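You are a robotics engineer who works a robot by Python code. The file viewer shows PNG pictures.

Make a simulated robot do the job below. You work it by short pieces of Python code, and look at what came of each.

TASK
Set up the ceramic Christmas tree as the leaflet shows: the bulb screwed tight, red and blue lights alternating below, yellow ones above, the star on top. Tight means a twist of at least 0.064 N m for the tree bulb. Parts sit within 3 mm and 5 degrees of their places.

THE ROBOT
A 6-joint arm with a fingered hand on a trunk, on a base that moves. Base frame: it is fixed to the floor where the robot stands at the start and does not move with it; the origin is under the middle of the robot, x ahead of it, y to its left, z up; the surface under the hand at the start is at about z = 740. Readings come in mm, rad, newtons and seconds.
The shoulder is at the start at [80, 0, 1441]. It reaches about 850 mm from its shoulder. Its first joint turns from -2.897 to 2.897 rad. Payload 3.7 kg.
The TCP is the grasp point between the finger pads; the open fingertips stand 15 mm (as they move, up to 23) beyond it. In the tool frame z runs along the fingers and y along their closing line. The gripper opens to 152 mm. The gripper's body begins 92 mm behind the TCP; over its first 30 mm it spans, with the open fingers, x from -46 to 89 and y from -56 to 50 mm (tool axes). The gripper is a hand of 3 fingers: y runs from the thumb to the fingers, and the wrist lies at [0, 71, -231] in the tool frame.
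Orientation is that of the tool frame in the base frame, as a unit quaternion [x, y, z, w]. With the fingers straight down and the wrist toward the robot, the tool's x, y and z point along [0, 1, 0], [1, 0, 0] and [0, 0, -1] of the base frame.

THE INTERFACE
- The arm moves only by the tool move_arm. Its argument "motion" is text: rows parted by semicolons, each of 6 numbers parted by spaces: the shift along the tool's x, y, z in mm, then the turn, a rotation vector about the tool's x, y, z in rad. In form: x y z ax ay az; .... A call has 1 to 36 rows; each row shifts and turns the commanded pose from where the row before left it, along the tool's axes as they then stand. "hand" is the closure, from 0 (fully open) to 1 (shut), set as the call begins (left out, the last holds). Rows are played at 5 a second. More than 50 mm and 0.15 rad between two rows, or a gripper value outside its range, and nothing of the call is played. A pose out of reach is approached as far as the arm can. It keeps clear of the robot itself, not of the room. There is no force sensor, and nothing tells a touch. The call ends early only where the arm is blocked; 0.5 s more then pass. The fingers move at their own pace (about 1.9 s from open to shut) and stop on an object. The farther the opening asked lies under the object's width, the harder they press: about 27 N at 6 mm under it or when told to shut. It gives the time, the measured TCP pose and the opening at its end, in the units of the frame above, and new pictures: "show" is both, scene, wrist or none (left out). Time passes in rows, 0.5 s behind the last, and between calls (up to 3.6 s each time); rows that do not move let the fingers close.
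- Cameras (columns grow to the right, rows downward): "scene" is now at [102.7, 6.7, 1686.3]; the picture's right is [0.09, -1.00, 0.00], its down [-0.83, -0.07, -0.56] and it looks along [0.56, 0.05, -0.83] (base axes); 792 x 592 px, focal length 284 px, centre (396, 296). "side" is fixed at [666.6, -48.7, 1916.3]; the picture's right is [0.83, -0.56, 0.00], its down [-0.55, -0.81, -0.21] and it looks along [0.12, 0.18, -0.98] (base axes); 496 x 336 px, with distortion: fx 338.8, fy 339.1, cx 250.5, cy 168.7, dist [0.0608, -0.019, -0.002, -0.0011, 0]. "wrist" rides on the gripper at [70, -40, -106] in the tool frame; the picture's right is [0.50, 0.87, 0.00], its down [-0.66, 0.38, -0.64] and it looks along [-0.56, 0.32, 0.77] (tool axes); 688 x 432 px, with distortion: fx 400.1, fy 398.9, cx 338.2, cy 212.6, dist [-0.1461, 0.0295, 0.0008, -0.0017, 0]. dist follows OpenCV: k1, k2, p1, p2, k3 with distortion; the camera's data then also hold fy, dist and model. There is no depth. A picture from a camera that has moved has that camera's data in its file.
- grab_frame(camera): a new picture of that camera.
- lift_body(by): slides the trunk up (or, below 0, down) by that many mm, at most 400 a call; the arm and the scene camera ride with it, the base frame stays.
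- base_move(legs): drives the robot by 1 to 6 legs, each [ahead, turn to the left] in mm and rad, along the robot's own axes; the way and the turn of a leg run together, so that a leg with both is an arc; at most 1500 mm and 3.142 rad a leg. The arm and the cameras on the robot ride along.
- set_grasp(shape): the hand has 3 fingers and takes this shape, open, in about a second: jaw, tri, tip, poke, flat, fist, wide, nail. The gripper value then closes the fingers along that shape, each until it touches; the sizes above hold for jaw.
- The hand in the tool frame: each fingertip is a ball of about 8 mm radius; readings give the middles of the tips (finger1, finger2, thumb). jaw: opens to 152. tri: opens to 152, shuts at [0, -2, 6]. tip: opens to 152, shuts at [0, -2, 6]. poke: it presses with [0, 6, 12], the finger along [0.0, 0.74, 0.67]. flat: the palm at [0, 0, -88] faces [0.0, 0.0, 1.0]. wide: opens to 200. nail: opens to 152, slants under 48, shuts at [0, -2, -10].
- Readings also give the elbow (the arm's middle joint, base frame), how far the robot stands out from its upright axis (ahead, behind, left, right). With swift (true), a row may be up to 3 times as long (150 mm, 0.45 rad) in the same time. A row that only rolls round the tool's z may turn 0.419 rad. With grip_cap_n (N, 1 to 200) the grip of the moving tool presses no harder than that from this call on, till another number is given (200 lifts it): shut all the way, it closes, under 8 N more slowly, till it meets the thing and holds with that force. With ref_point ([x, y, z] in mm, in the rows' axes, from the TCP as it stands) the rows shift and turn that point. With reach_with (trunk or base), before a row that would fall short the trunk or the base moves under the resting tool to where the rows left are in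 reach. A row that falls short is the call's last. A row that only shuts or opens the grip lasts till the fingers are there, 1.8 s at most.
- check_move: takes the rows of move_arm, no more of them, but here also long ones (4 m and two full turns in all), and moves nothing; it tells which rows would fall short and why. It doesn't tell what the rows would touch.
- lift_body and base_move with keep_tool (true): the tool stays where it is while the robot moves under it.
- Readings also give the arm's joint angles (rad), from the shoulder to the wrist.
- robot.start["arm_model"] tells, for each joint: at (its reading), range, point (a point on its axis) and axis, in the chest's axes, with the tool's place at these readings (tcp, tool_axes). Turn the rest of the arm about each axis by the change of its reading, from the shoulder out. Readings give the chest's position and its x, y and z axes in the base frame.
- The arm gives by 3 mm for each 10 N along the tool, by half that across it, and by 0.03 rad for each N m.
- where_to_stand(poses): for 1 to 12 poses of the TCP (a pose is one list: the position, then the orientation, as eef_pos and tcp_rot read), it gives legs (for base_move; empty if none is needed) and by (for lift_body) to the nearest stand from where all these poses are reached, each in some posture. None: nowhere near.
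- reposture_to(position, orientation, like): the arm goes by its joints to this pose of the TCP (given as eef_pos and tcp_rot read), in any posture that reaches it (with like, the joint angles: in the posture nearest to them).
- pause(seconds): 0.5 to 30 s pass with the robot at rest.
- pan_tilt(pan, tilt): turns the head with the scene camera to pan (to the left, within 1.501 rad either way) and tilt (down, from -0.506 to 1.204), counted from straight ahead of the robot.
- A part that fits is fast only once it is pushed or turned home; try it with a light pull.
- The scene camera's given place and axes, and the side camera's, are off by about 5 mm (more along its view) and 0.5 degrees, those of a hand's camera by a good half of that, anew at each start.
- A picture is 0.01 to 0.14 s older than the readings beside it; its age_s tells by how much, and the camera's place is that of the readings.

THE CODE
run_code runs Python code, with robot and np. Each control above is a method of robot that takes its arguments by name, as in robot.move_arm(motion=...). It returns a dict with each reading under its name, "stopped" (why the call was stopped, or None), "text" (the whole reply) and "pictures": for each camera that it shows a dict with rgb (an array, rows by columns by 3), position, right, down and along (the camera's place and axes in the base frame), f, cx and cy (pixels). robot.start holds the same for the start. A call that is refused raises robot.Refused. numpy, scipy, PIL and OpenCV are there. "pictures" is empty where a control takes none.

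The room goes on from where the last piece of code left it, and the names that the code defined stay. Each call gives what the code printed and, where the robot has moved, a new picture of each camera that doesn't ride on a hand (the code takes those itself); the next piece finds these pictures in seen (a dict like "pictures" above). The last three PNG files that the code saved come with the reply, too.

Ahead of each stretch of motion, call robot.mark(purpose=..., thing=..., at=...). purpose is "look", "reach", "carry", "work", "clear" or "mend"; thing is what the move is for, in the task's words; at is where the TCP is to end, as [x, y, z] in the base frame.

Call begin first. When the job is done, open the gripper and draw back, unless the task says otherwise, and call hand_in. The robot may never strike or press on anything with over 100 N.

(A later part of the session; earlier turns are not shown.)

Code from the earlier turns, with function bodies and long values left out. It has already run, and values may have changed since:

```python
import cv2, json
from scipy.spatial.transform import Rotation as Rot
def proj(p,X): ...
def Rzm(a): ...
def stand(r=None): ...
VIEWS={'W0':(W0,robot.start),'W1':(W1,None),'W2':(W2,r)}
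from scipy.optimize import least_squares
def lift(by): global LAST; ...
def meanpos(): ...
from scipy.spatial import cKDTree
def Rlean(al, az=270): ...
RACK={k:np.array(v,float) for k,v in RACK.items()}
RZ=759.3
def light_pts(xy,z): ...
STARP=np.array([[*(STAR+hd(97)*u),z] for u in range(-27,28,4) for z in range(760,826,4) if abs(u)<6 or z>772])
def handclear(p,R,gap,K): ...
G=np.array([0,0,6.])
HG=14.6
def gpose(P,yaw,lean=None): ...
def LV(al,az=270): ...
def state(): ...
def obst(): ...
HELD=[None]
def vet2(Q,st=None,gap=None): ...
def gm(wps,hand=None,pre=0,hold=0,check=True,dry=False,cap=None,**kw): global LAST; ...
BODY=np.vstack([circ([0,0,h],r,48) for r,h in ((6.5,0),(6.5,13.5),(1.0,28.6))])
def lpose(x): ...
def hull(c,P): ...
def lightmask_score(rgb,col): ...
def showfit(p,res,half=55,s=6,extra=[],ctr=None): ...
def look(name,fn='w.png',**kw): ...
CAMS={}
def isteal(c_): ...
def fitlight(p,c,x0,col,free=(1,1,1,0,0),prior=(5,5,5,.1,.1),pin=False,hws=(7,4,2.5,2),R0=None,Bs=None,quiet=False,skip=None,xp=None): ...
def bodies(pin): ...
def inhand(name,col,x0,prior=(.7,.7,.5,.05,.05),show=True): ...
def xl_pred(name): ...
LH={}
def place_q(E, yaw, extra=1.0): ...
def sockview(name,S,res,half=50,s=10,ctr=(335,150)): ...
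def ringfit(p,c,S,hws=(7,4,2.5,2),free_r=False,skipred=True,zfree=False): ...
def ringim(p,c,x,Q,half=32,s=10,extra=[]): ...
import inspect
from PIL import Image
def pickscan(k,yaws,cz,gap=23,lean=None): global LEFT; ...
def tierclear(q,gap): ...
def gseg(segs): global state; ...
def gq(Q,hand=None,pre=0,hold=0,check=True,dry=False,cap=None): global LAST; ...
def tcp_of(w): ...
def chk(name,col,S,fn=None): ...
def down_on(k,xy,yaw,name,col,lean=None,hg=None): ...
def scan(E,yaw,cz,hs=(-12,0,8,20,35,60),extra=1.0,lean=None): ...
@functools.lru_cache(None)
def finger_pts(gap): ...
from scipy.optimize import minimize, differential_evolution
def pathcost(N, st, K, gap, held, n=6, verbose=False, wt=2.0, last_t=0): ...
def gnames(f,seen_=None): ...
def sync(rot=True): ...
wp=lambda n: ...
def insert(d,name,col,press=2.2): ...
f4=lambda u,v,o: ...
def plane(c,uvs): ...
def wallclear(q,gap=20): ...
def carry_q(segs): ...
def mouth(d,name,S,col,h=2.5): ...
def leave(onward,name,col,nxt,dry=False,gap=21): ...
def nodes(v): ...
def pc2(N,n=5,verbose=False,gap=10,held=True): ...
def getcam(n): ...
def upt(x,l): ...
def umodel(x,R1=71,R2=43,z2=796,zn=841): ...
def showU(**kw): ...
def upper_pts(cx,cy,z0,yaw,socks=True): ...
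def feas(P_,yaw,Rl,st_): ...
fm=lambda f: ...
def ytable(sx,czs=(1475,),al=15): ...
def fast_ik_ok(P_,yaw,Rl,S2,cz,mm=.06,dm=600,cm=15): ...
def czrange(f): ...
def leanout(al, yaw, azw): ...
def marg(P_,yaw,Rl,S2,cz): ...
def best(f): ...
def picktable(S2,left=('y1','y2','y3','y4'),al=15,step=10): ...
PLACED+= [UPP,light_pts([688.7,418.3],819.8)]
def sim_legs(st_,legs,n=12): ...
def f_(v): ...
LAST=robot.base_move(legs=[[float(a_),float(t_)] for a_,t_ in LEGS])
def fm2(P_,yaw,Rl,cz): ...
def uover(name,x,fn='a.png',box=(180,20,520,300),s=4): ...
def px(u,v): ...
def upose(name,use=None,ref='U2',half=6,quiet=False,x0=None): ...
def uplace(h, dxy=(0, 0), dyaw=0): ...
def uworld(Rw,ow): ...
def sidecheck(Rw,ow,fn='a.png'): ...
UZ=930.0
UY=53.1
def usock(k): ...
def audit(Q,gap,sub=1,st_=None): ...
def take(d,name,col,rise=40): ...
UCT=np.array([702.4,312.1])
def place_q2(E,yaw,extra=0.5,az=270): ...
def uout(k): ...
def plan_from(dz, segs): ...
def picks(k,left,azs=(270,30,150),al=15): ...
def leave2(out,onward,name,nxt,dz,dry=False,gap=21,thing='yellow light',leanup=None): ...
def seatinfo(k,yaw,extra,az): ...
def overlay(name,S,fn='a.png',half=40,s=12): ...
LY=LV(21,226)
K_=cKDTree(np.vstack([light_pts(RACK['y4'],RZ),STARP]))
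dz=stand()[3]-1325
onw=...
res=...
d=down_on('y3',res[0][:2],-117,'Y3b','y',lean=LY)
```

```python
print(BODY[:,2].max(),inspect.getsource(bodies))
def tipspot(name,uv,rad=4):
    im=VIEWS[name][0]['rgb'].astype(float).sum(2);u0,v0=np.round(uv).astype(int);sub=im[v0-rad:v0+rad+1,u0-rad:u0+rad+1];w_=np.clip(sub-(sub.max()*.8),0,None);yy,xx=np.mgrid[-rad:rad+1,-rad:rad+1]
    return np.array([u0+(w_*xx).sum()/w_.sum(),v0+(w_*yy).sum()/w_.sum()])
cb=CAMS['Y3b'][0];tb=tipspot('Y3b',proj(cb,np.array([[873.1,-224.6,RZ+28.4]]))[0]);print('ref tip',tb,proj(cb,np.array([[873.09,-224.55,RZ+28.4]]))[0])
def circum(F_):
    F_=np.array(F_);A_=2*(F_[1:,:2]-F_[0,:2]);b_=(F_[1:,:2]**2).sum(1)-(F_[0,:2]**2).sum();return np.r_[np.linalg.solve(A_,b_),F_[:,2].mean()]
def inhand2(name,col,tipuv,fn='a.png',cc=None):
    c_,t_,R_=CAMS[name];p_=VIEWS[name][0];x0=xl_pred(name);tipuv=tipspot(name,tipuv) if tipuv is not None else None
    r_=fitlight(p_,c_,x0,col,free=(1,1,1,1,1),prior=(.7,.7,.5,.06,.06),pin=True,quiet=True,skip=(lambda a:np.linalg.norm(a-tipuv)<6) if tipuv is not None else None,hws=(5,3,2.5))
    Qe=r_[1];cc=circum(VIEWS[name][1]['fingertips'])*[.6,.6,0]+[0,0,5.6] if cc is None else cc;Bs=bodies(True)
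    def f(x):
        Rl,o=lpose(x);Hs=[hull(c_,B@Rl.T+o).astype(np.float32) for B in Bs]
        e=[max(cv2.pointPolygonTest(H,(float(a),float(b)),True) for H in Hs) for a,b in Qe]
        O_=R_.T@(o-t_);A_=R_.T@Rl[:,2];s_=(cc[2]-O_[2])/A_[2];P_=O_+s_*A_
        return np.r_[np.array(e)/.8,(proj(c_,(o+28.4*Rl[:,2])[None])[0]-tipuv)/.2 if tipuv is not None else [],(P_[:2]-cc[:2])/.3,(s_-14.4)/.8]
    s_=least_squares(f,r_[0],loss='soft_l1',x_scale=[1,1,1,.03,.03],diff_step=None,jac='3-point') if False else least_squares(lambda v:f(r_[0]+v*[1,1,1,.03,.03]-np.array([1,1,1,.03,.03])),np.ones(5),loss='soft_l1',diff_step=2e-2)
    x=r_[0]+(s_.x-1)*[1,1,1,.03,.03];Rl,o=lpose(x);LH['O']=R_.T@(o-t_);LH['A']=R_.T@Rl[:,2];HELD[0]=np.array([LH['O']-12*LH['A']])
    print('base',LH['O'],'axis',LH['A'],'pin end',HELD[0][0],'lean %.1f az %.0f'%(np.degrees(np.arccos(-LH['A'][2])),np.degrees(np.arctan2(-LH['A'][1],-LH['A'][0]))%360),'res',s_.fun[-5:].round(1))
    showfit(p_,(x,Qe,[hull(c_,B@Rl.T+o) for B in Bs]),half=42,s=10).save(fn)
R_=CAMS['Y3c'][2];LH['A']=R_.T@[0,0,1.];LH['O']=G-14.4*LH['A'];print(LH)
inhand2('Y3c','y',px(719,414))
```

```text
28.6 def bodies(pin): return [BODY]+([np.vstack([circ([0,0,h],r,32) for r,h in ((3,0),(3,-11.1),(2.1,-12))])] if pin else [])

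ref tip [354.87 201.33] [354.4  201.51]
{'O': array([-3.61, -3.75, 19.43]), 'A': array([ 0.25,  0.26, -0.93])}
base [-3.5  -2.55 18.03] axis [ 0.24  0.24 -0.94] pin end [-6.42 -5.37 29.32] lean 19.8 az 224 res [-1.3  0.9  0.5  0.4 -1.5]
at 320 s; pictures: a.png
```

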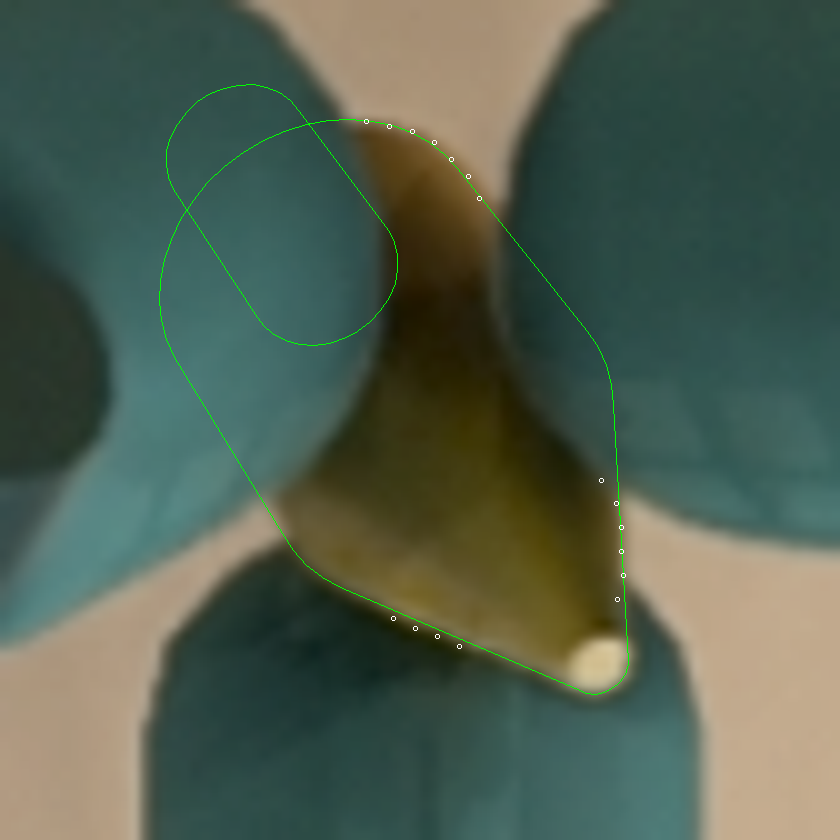

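```python
for y_,ex in ((-37,0),(-38.5,0),(-38.5,1.5)): seatinfo(1,y_,ex,215)
sync();dz=1477-stand()[3];qs=state()+[0,0,dz,0,0,0,0];st=(*stand()[:3],1477);Kall=obst()
off=12*np.array([np.cos(np.radians(188)),np.sin(np.radians(188)),0])
w=place_q2(usock(1)+off+[0,0,9],-38,1.0,215);qf=np.r_[w[0],w[1],w[2]];print(qf,fm2(w[0],w[1],Rot.from_rotvec(w[2]).as_matrix(),1477))
def nodes(v): return np.array([qs]+[np.r_[v[6*k:6*k+4],v[6*k+4]/100,v[6*k+5]/100,0] for k in range(3)]+[qf])
def opt(v0,rng=(40,40,25,25,14,14),fev=1200,**kw):
    lo=v0-np.tile(rng,len(v0)//6);hi=v0+np.tile(rng,len(v0)//6)
    s_=minimize(lambda v:-pc2(nodes(v),n=4,**kw)+.0004*np.sum((v-v0)**2),v0,method='Powell',bounds=list(zip(lo,hi)),options=dict(maxfev=fev,xtol=.5,ftol=1e-3));print(s_.fun,s_.x);return s_.x
print(qs)
vA=opt(np.r_[750,20,965,-105,-25,25, 625,225,985,-75,-25,25, 600,325,995,-50,-25,27])
pc2(nodes(vA),verbose=True,n=4)
```

```text
1 -37 0 [('2.2/0.8', 'm0.13 d369 c90 j7 1.5'), ('2.1/1.1', 'm0.15 d374 c88 j7 1.5'), ('1.7/1.0', 'm0.18 d379 c84 j7 1.5')]
1 -38.5 0 [('2.3/0.9', 'm0.14 d369 c90 j7 1.5'), ('1.7/0.6', 'm0.16 d373 c88 j7 1.5'), ('1.2/0.5', 'm0.19 d379 c84 j7 1.5')]
1 -38.5 1.5 [('2.6/1.2', 'm0.16 d365 c89 j7 1.5'), ('2.0/0.9', 'm0.19 d370 c85 j7 1.5'), ('1.6/0.8', 'm0.22 d375 c80 j7 1.5')]
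[640.95 347.7  991.77 -38.    -0.25   0.26   0.  ] m0.14 d356 c79 j7 1.5
[ 870.87 -223.59  950.47 -116.93   -0.27    0.26   -0.  ]
-9.231472713396833 [ 748.41   19.04  965.91 -105.    -26.4    25.7   624.54  225.51  988.63  -75.03  -26.23   25.73  601.78  320.1   998.45  -48.69  -25.6    26.09]
[ 871. -224.  950. -117.] lean 21 [222. 137. 127. 145.  62. 330.  58.]
[ 840. -163.  954. -114.] lean 21 [148. 140. 130. 101. 169. 293.  83.]
[ 810. -102.  958. -111.] lean 21 [103. 178. 174.  77. 269. 268. 108.]
[ 779.  -42.  962. -108.] lean 21 [ 86. 228. 230.  66. 361. 256. 133.]
[ 748.   19.  966. -105.] lean 21 [ 96. 165. 208.  66. 441. 241. 159.]
[717.  71. 972. -98.] lean 21 [113. 116. 165.  61. 506. 227. 190.]
[686. 122. 977. -90.] lean 21 [ 90.  81. 115.  65. 559. 206. 223.]
[656. 174. 983. -83.] lean 21 [ 67.  48.  73.  58. 596. 192. 256.]
[625. 226. 989. -75.] lean 21 [ 49.  47.  49.  48. 616. 187. 290.]
[619. 249. 991. -68.] lean 21 [ 50.  41.  41.  50. 612. 184. 300.]
[613. 273. 994. -62.] lean 21 [ 52.  32.  38.  54. 604. 181. 302.]
[607. 296. 996. -55.] lean 21 [ 54.  31.  39.  59. 594. 179. 305.]
[602. 320. 998. -49.] lean 21 [ 48.  40.  47.  58. 581. 177. 309.]
[612. 327. 997. -46.] lean 21 [ 55.  36.  44.  52. 563. 168. 298.]
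[621. 334. 995. -43.] lean 21 [ 63.  32.  41.  46. 544. 159. 288.]
[631. 341. 993. -41.] lean 21 [ 70.  30.  40.  41. 525. 151. 278.]
at 320 s; pictures: none, as the robot has not moved
```

```python
N=nodes(vA);robot.mark(purpose='carry',thing='yellow light',at=tcp_of(w));lift(dz);sync()
gq(carry_q([([wp(N[1]),wp(N[2]),wp(N[3]),wp(N[3]*.55+qf*.45)],dict(blend=30,step=40,ease=0)),([wp(qf)],dict(step=12,ease=0))]))
p,c=look('Y3d')
x,Qr=ringfit(p,c,usock(1));d=overlay('Y3d',x[:3],half=50,s=10)
```

```text
t 322.5 cmd [ 870.24 -221.52  956.07] yaw -117.0 | cam [ 1.5 -0.2 -0.4] eef [ 1.9 -0.2 -1.2] fk [ 0.2 -0.5 -2.8] | rot [0. 1. 1.] gap 11.1 cz 1473.9 
vet 21 rows: joints 0.13 reach 567 leaflet 50 hand 11 (row 20) held 24 forearm 99
t 327.2 cmd [638.85 347.39 997.38] yaw -38.0 | cam [1.8 0.8 3.6] eef [2.5 2.3 3.2] fk [0.6 1.5 4.2] | rot [-1.  6. -2.] gap 11.1 cz 1476.7 
ring [655.51 348.27 958.     8.     3.8 ] n [np.int64(49), np.int64(65), np.int64(10)] med res 0.71
pin end [642.92 348.76 970.68] to socket [ 12.59  -0.49 -12.68] tilt [ 0.25 -0.6 ]
at 327 s; pictures: scene, side, w.png, a.png
```

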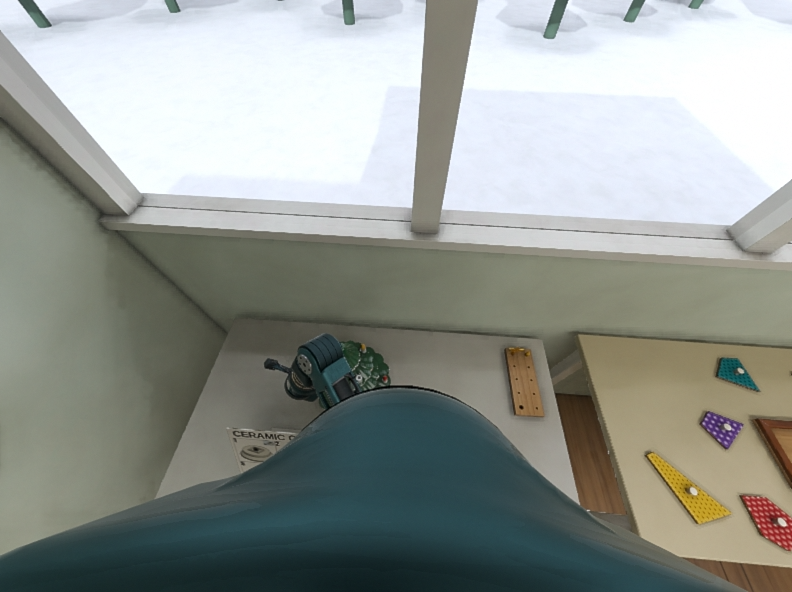

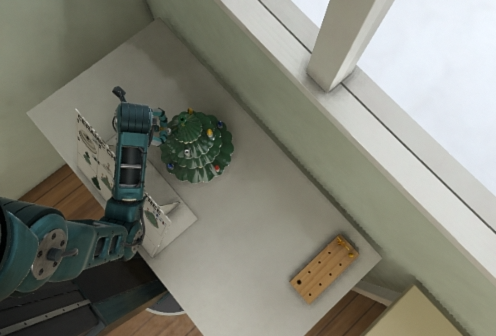

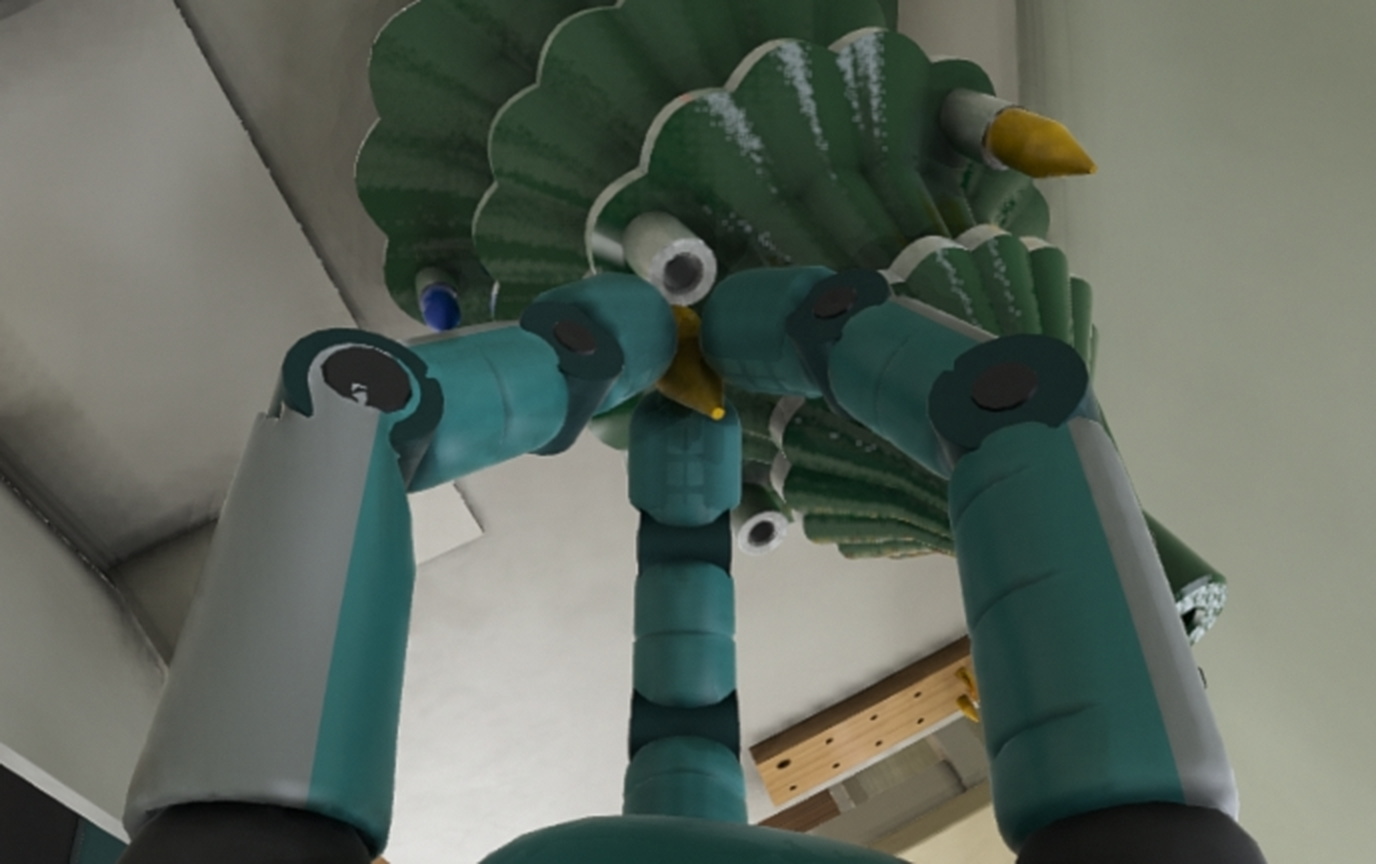

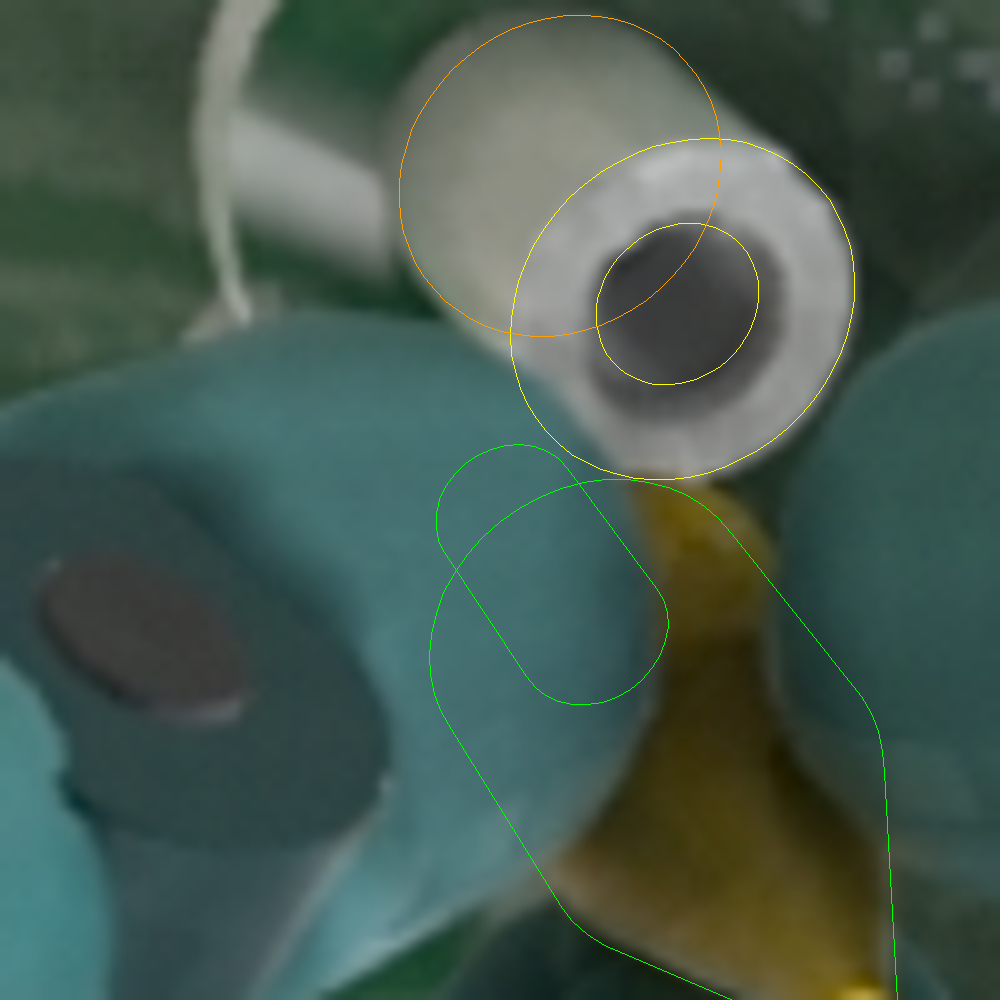

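```python
inhand2('Y3d','y',px(717,412),'c.png')
def marks(name):
    p_=VIEWS[name][0];c_=CAMS[name][0];a_=ringfit(p_,c_,usock(2)+[1.5,0,0])[0][:3];b_=fitlight(p_,c_,[740,360.5,958,0,0],'y',free=(1,1,0,0,0))[0][:3];return a_,b_
m0=marks('Y3d');S1x=x[:3].copy();print(np.linalg.norm(m0[0]-S1x),np.linalg.norm(m0[1]-S1x),np.linalg.norm(m0[1]-m0[0]))
d=overlay('Y3d',S1x)
sync(False);q=state();w=(q[:3]+d+[0,0,3.2],q[3],q[4:])
robot.mark(purpose='carry',thing='yellow light',at=tcp_of(w));gm([w],step=5.5,check=False,ease=0)
p,c=look('Y3e');m1=marks('Y3e');print([b_-a_ for a_,b_ in zip(m0,m1)])
d=overlay('Y3e',S1x+np.mean([b_-a_ for a_,b_ in zip(m0,m1)],0),'b.png');Image.open('c.png').copy().save('a.png')
```

```text
base [-3.47 -2.74 19.27] axis [ 0.22  0.24 -0.95] pin end [-6.08 -5.65 30.62] lean 19.0 az 228 res [-2.5  0.2 -0.2 -0.   0.1]
ring [666.7 261.8 958.    8.    3.8] n [np.int64(67), np.int64(72), np.int64(7)] med res 0.38
light [741.25 360.1  958.  ] tilt [0. 0.] n 117 mean res 0.38 med 0.35
87.19669564755709 86.55894015969773 123.37305869132177
pin end [643.36 349.27 969.48] to socket [ 12.14  -0.99 -11.48] tilt [ 1.69 -1.26]
vet 3 rows: joints 0.13 reach 366 leaflet 84 hand 1 (row 2) held 12 forearm 99
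t 328.3 cmd [652.6  347.95 992.79] yaw -38.0 | cam [-1.5 -2.3 -1. ] eef [-0.5 -1.5 -1.7] fk [-2.4 -2.3 -1.3] | rot [-0.  6. -3.] gap 10.7 cz 1476.7 
ring [666.92 261.63 958.     8.     3.8 ] n [np.int64(32), np.int64(46), np.int64(9)] med res 0.50
light [740.45 360.59 958.  ] tilt [0. 0.] n 117 mean res -0.07 med 0.25
[array([ 0.22, -0.16,  0.  ]), array([-0.81,  0.49,  0.  ])]
pin end [654.03 346.23 959.89] to socket [ 1.18  2.21 -1.89] tilt [ 1.73 -1.26]
at 328 s; pictures: scene, side, w.png, b.png, a.png
```

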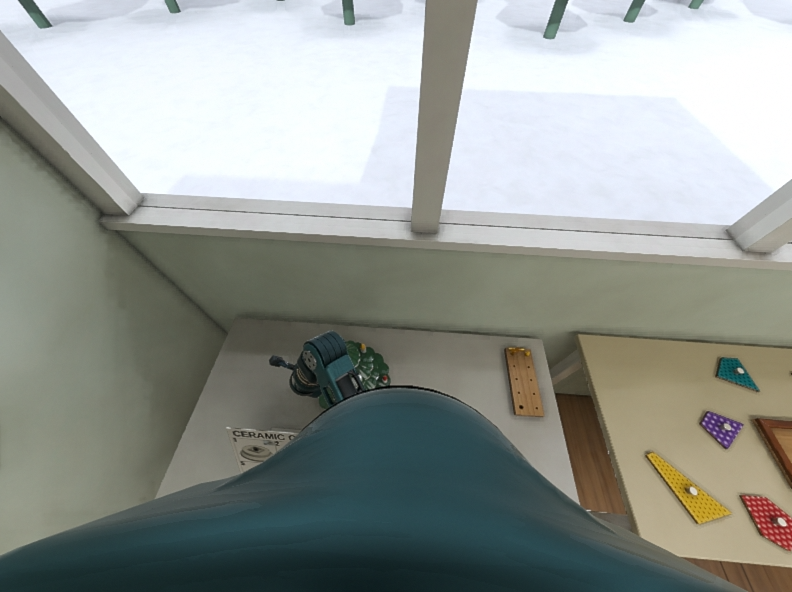

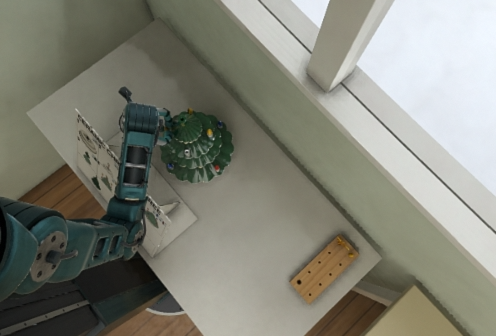

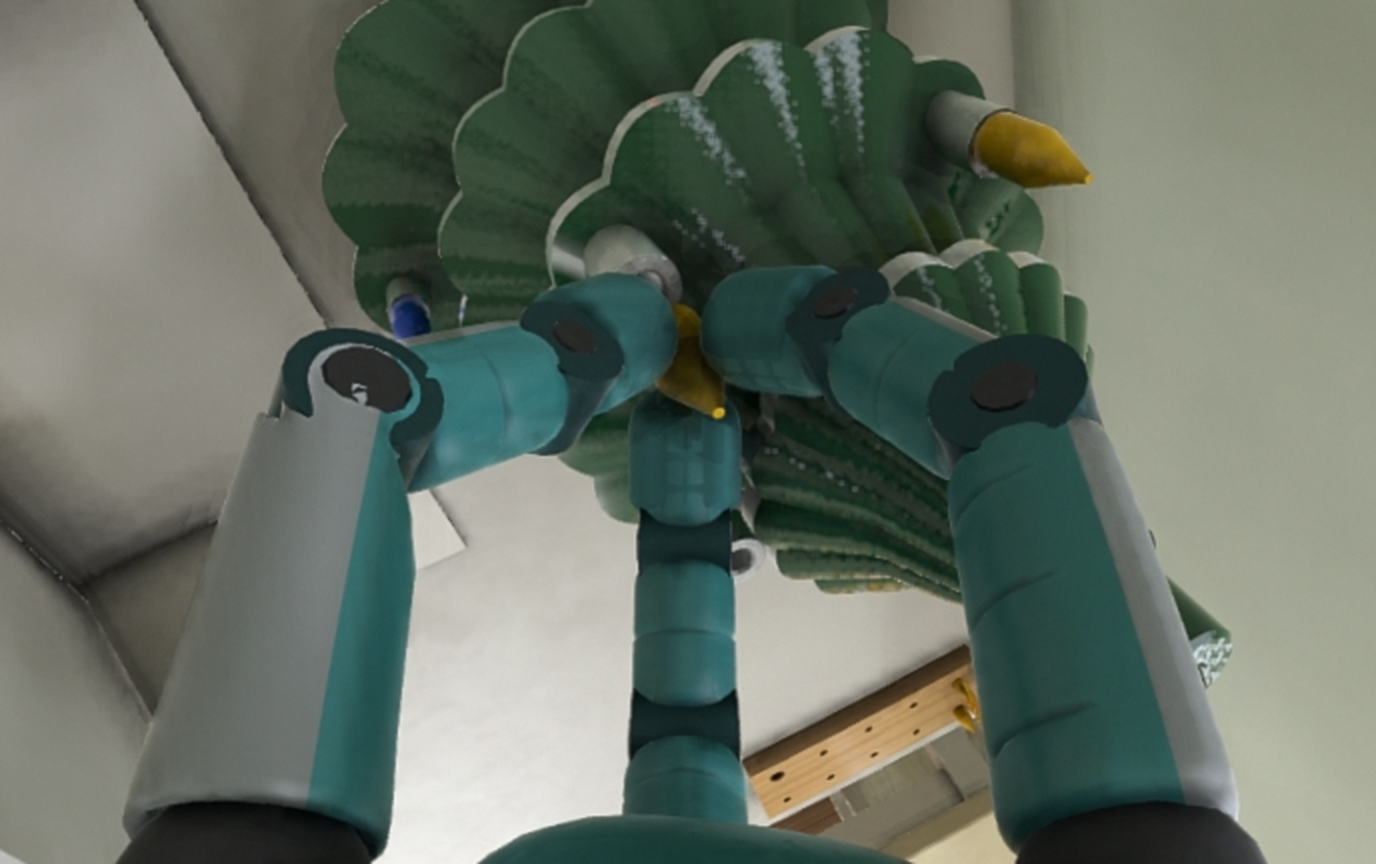

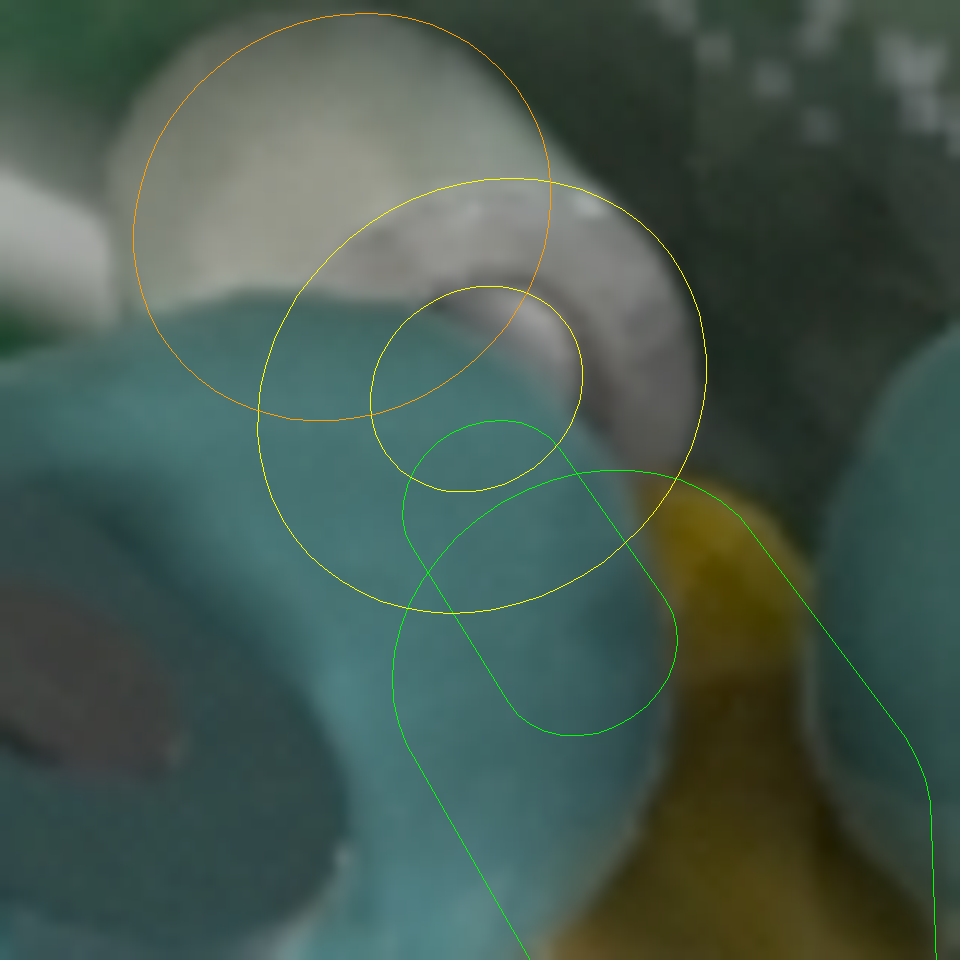

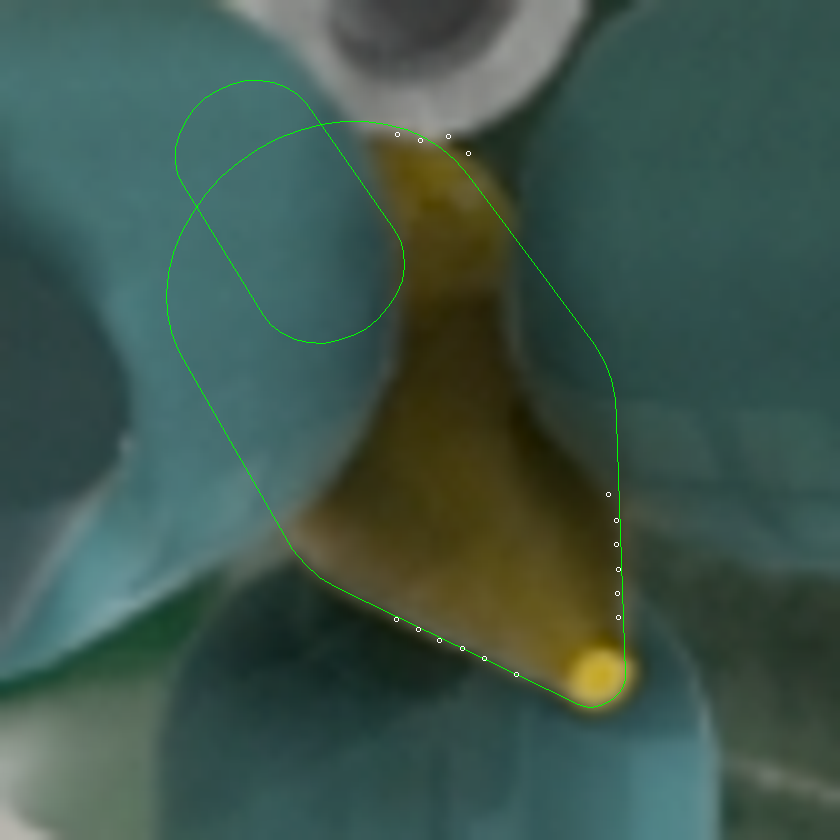

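```python
sync(False);q=state();z0=meanpos()[2];d=np.array([0.4,1.8,-2.0])
tip0=tipspot('Y3e',px(717,412))
Q=gseg([([(q[:3]+[d[0],d[1],-.5],q[3],q[4:])],dict(step=5)),([(q[:3]+[d[0],d[1],d[2]-4.5],q[3],q[4:])],dict(step=3.1,ease=0))])
robot.mark(purpose='work',thing='yellow light',at=tcp_of((q[:3]+[d[0],d[1],d[2]-13.3],q[3],q[4:])));gq(Q,check=False)
p,c=look('Y3f');tip1=tipspot('Y3f',tip0);m2=marks('Y3f');print('moved',meanpos()[2]-z0,'tip shift',tip1-tip0)
dd=overlay('Y3f',S1x+np.mean([b_-a_ for a_,b_ in zip(m0,m2)],0),'b.png')
if meanpos()[2]-z0<-5 and np.linalg.norm(tip1-tip0)<1.5:
    q=state();gm([(q[:3]+[0,0,-8.8],q[3],q[4:])],step=3,ease=0,check=False)
    p,c=look('Y3g');print('moved',meanpos()[2]-z0,'tip shift',tipspot('Y3g',tip0)-tip0);Image.fromarray(p['rgb'][100:230,280:400]).resize((840,910),Image.LANCZOS).save('a.png')
```

```text
vet 3 rows: joints 0.15 reach 371 leaflet 87 hand 0 (row 2) held 7 forearm 99
t 329.4 cmd [651.53 347.69 984.97] yaw -38.0 | cam [0.7 0.7 3.1] eef [0.5 1.2 2.9] fk [-0.  -0.   2.1] | rot [ 3.  3. -3.] gap 12.5 cz 1475.8 
ring [666.42 260.14 958.     8.     3.8 ] n [np.int64(35), np.int64(48), np.int64(7)] med res 0.67
light [741.07 361.09 958.  ] tilt [0. 0.] n 119 mean res 0.39 med 0.47
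moved -3.8087202869570547 tip shift [1.88 1.04]
pin end [654.96 348.73 956.09] to socket [ 0.32 -0.8   1.91] tilt [ 1.91 -1.46]
at 329 s; pictures: scene, side, w.png, b.png
```

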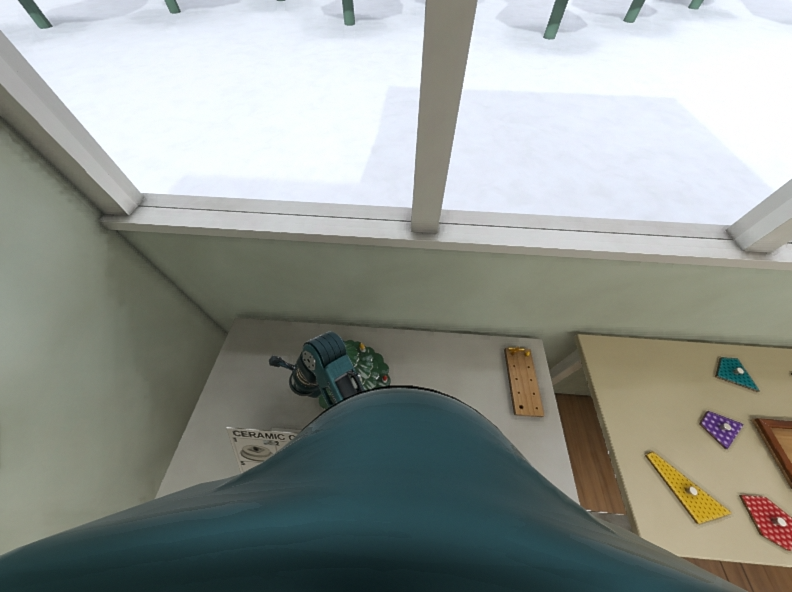

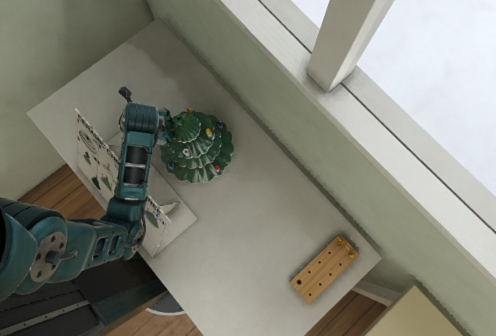

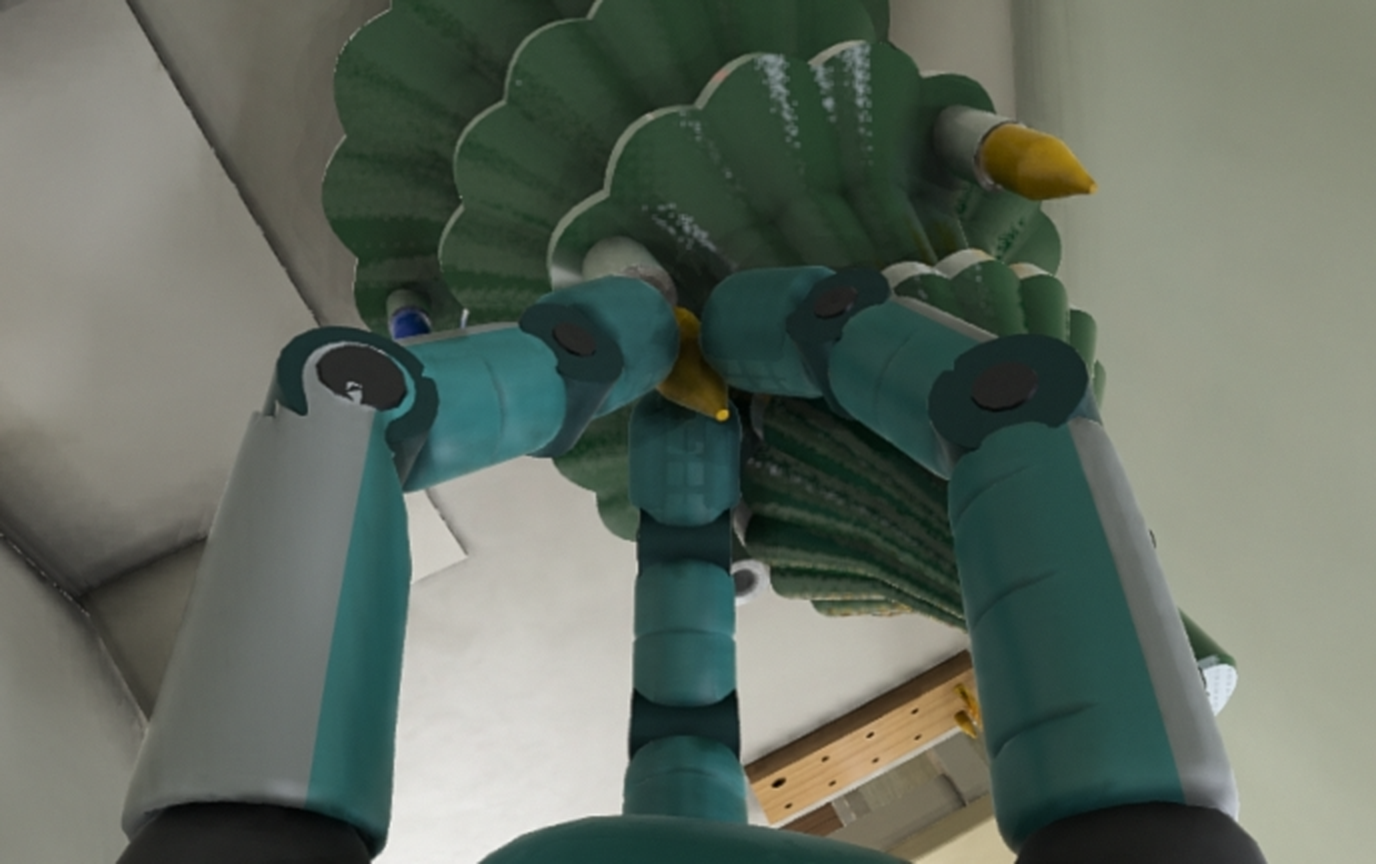

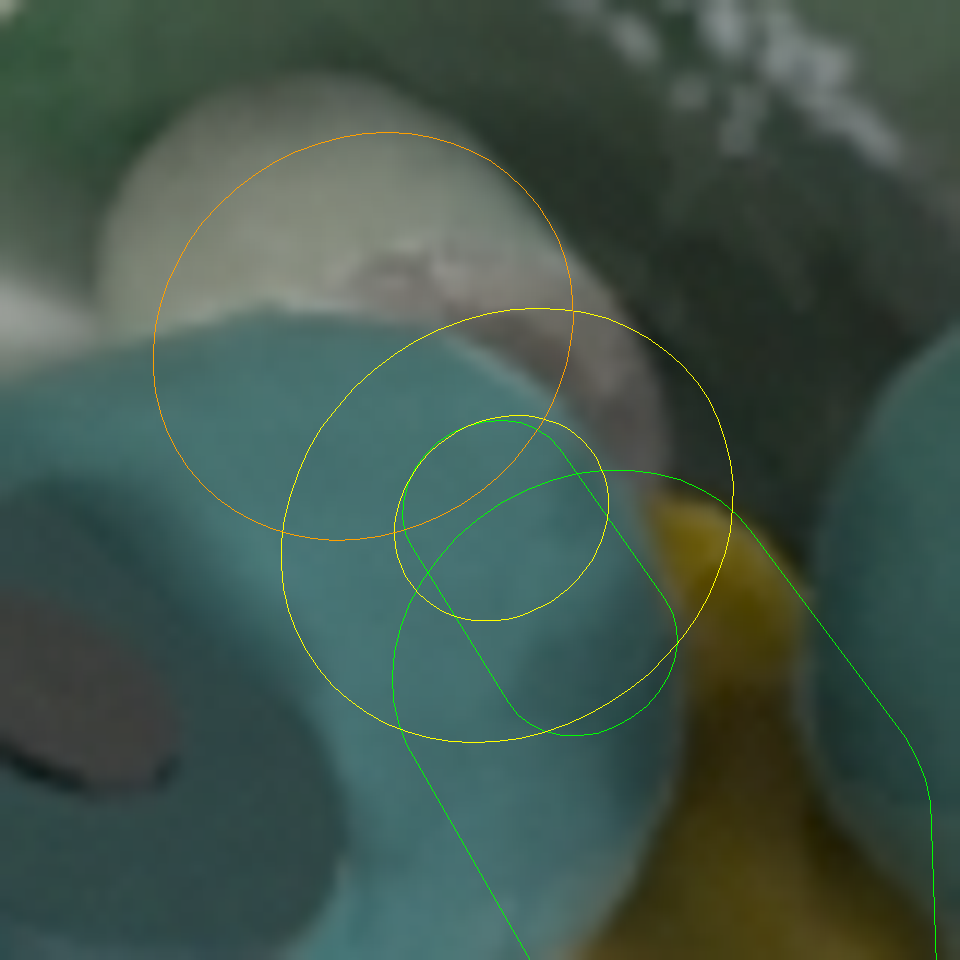

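```python
q=state();w=(q[:3]+[-0.5,1.0,8.0],q[3],q[4:])
robot.mark(purpose='mend',thing='yellow light',at=tcp_of(w));gm([w],step=4.1,ease=0,check=False)
p,c=look('Y3g');m2=marks('Y3g');print([b_-a_ for a_,b_ in zip(m0,m2)],'tip',tipspot('Y3g',tip0)-tip0,LAST['fingertips'])
for n in ('Y3d','Y3e','Y3f','Y3g'): print(n,CAMS[n][1])
dd=overlay('Y3g',S1x+np.mean([b_-a_ for a_,b_ in zip(m0,m2)],0),'b.png')
sidecheck(Rzm(np.radians(UY)),np.r_[UCT,UZ],'a.png')
```

```text
vet 2 rows: joints 0.14 reach 368 leaflet 89 hand 1 (row 0) held 10 forearm 99
t 330.3 cmd [651.03 348.69 992.97] yaw -38.0 | cam [2.3 1.1 0.6] eef [ 1.2  1.  -0.9] fk [ 1.2  0.8 -2.2] | rot [ 1.  6. -3.] gap 10.9 cz 1473.9 
ring [666.8  263.21 958.     8.     3.8 ] n [np.int64(28), np.int64(39), np.int64(9)] med res 0.28
light [740.87 361.   958.  ] tilt [0. 0.] n 124 mean res 0.28 med 0.29
[array([0.1 , 1.42, 0.  ]), array([-0.38,  0.9 ,  0.  ])] tip [ 0.01 -0.37] [[10.1, 5.9, 5.9], [-12.8, 7.0, 5.8], [0.0, -10.7, 4.4]]
Y3d [ 640.46  348.94 1001.07]
Y3e [651.13 345.89 991.47]
Y3f [651.95 348.29 987.66]
Y3g [652.6  349.67 992.17]
pin end [655.52 350.04 960.58] to socket [-0.16 -0.61 -2.58] tilt [ 1.77 -1.31]
at 330 s; pictures: scene, side, w.png, b.png, a.png
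```

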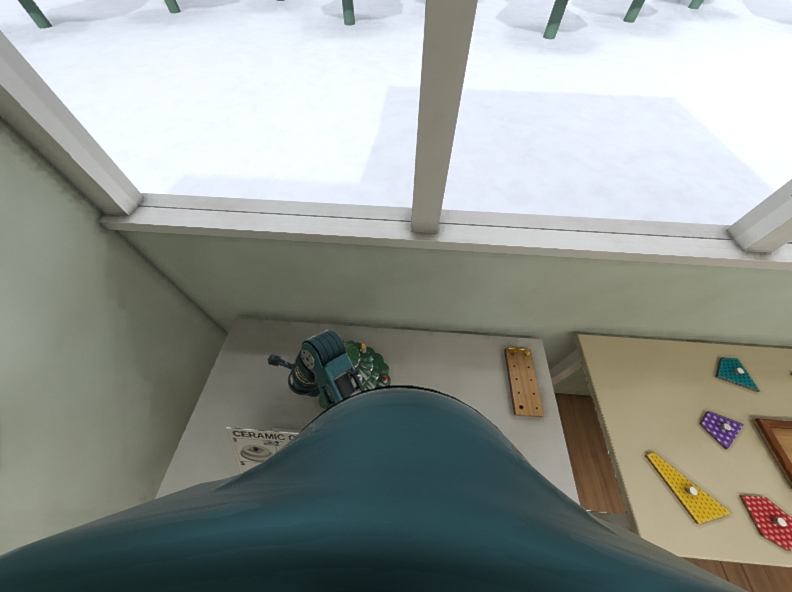

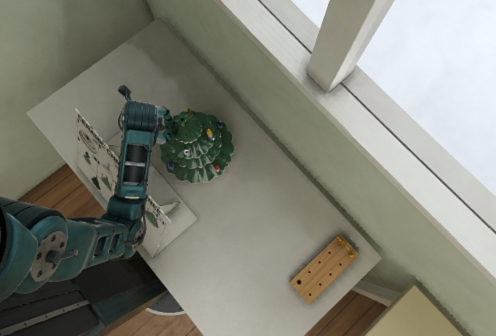

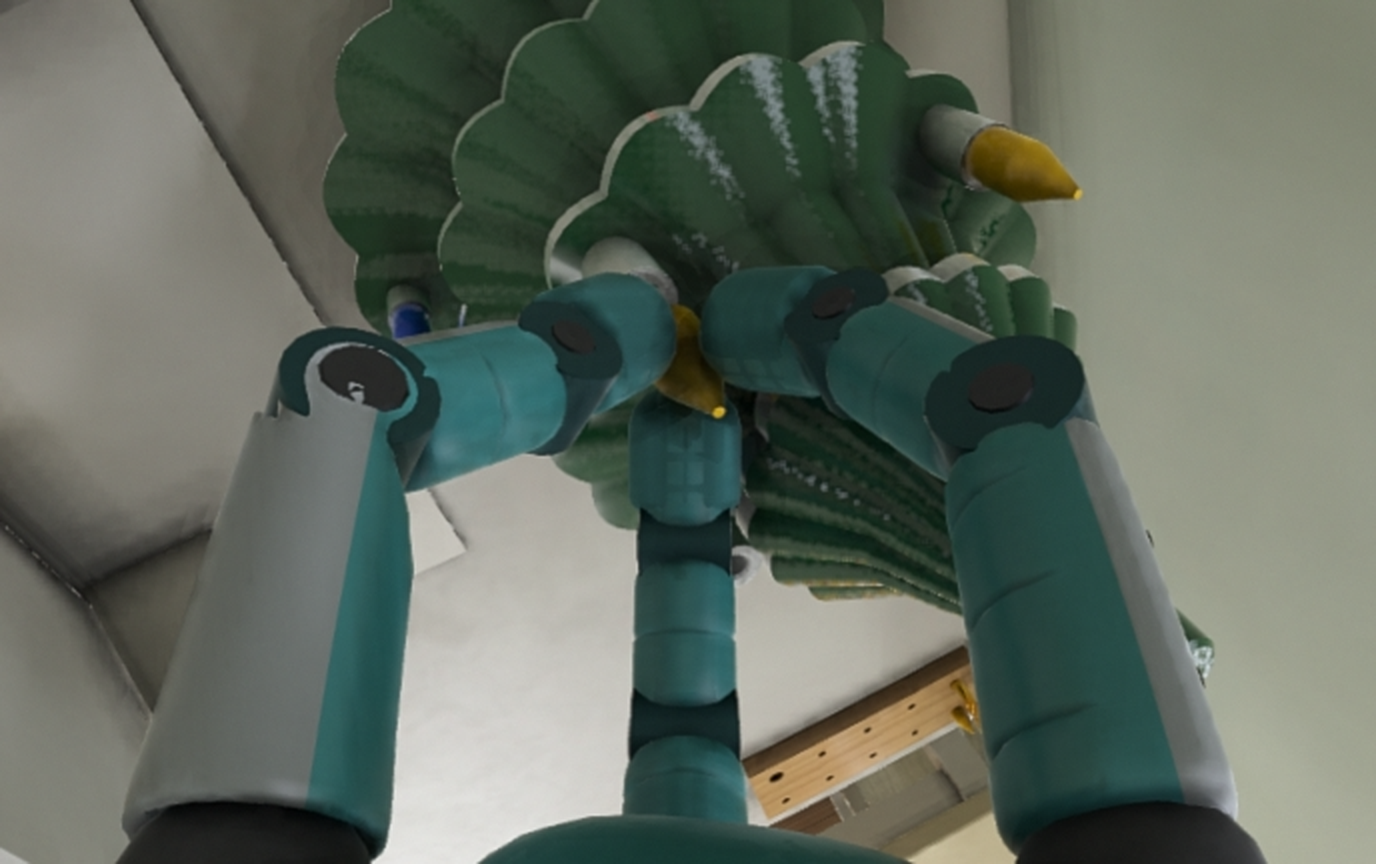

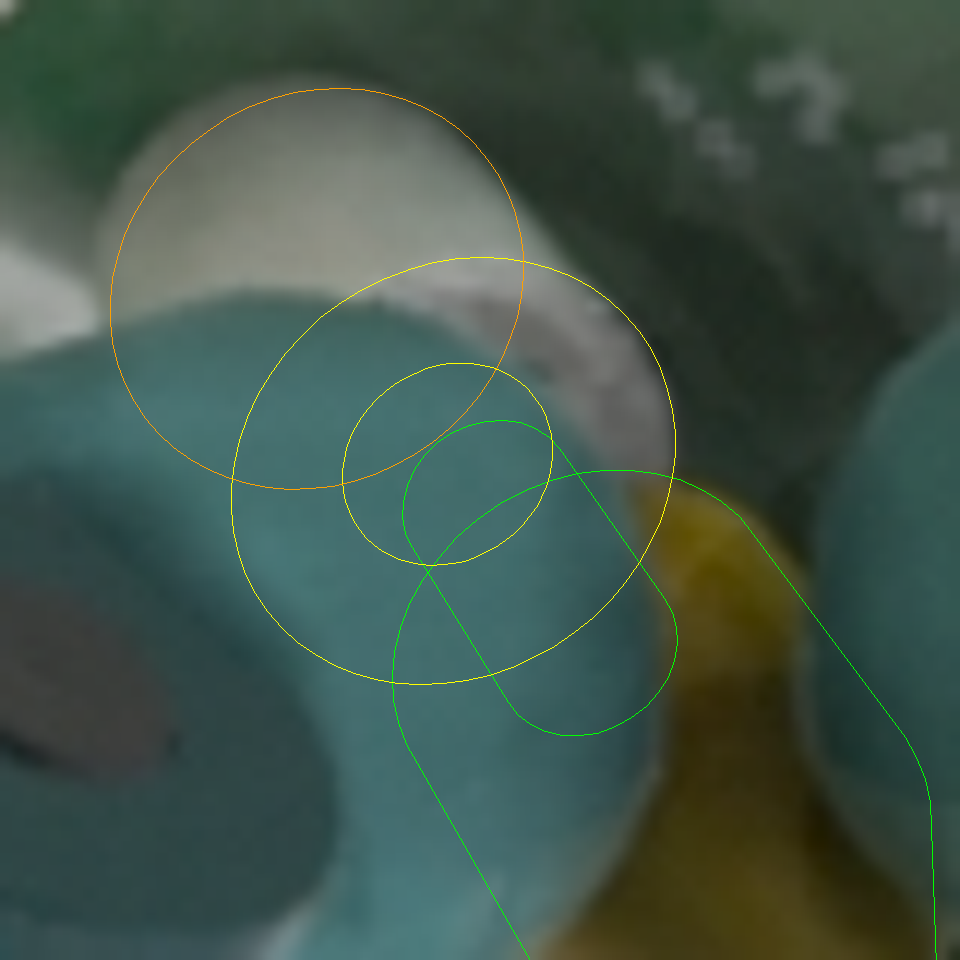

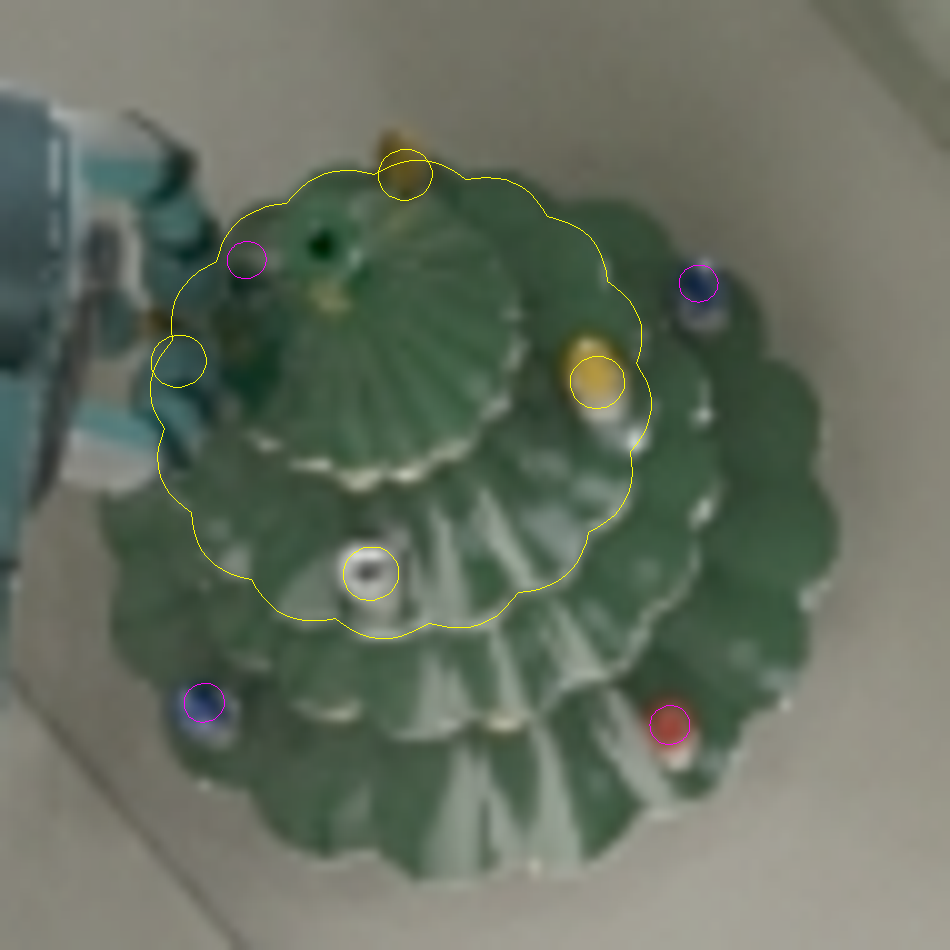

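```python
ims=[robot.grab_frame(camera='wrist')['pictures']['wrist']['rgb'].astype(float) for _ in range(4)]
avg=np.mean(ims+[VIEWS['Y3g'][0]['rgb']],0)
def zoom(im,box,s,gam=.6): return Image.fromarray((255*(np.clip(im[box[1]:box[3],box[0]:box[2]],0,255)/255)**gam).astype(np.uint8)).resize(((box[2]-box[0])*s,(box[3]-box[1])*s),Image.BICUBIC)
box=(315,130,375,215);o=Image.new('RGB',(3*60*9,85*9))
for k,im in enumerate([VIEWS['Y3c'][0]['rgb'].astype(float),VIEWS['Y3f'][0]['rgb'].astype(float),avg]): o.paste(zoom(im,box,9),(540*k,0))
o.save('a.png');zoom(avg,box,14).save('b.png')
```

```text
at 330 s; pictures: a.png, b.png
```

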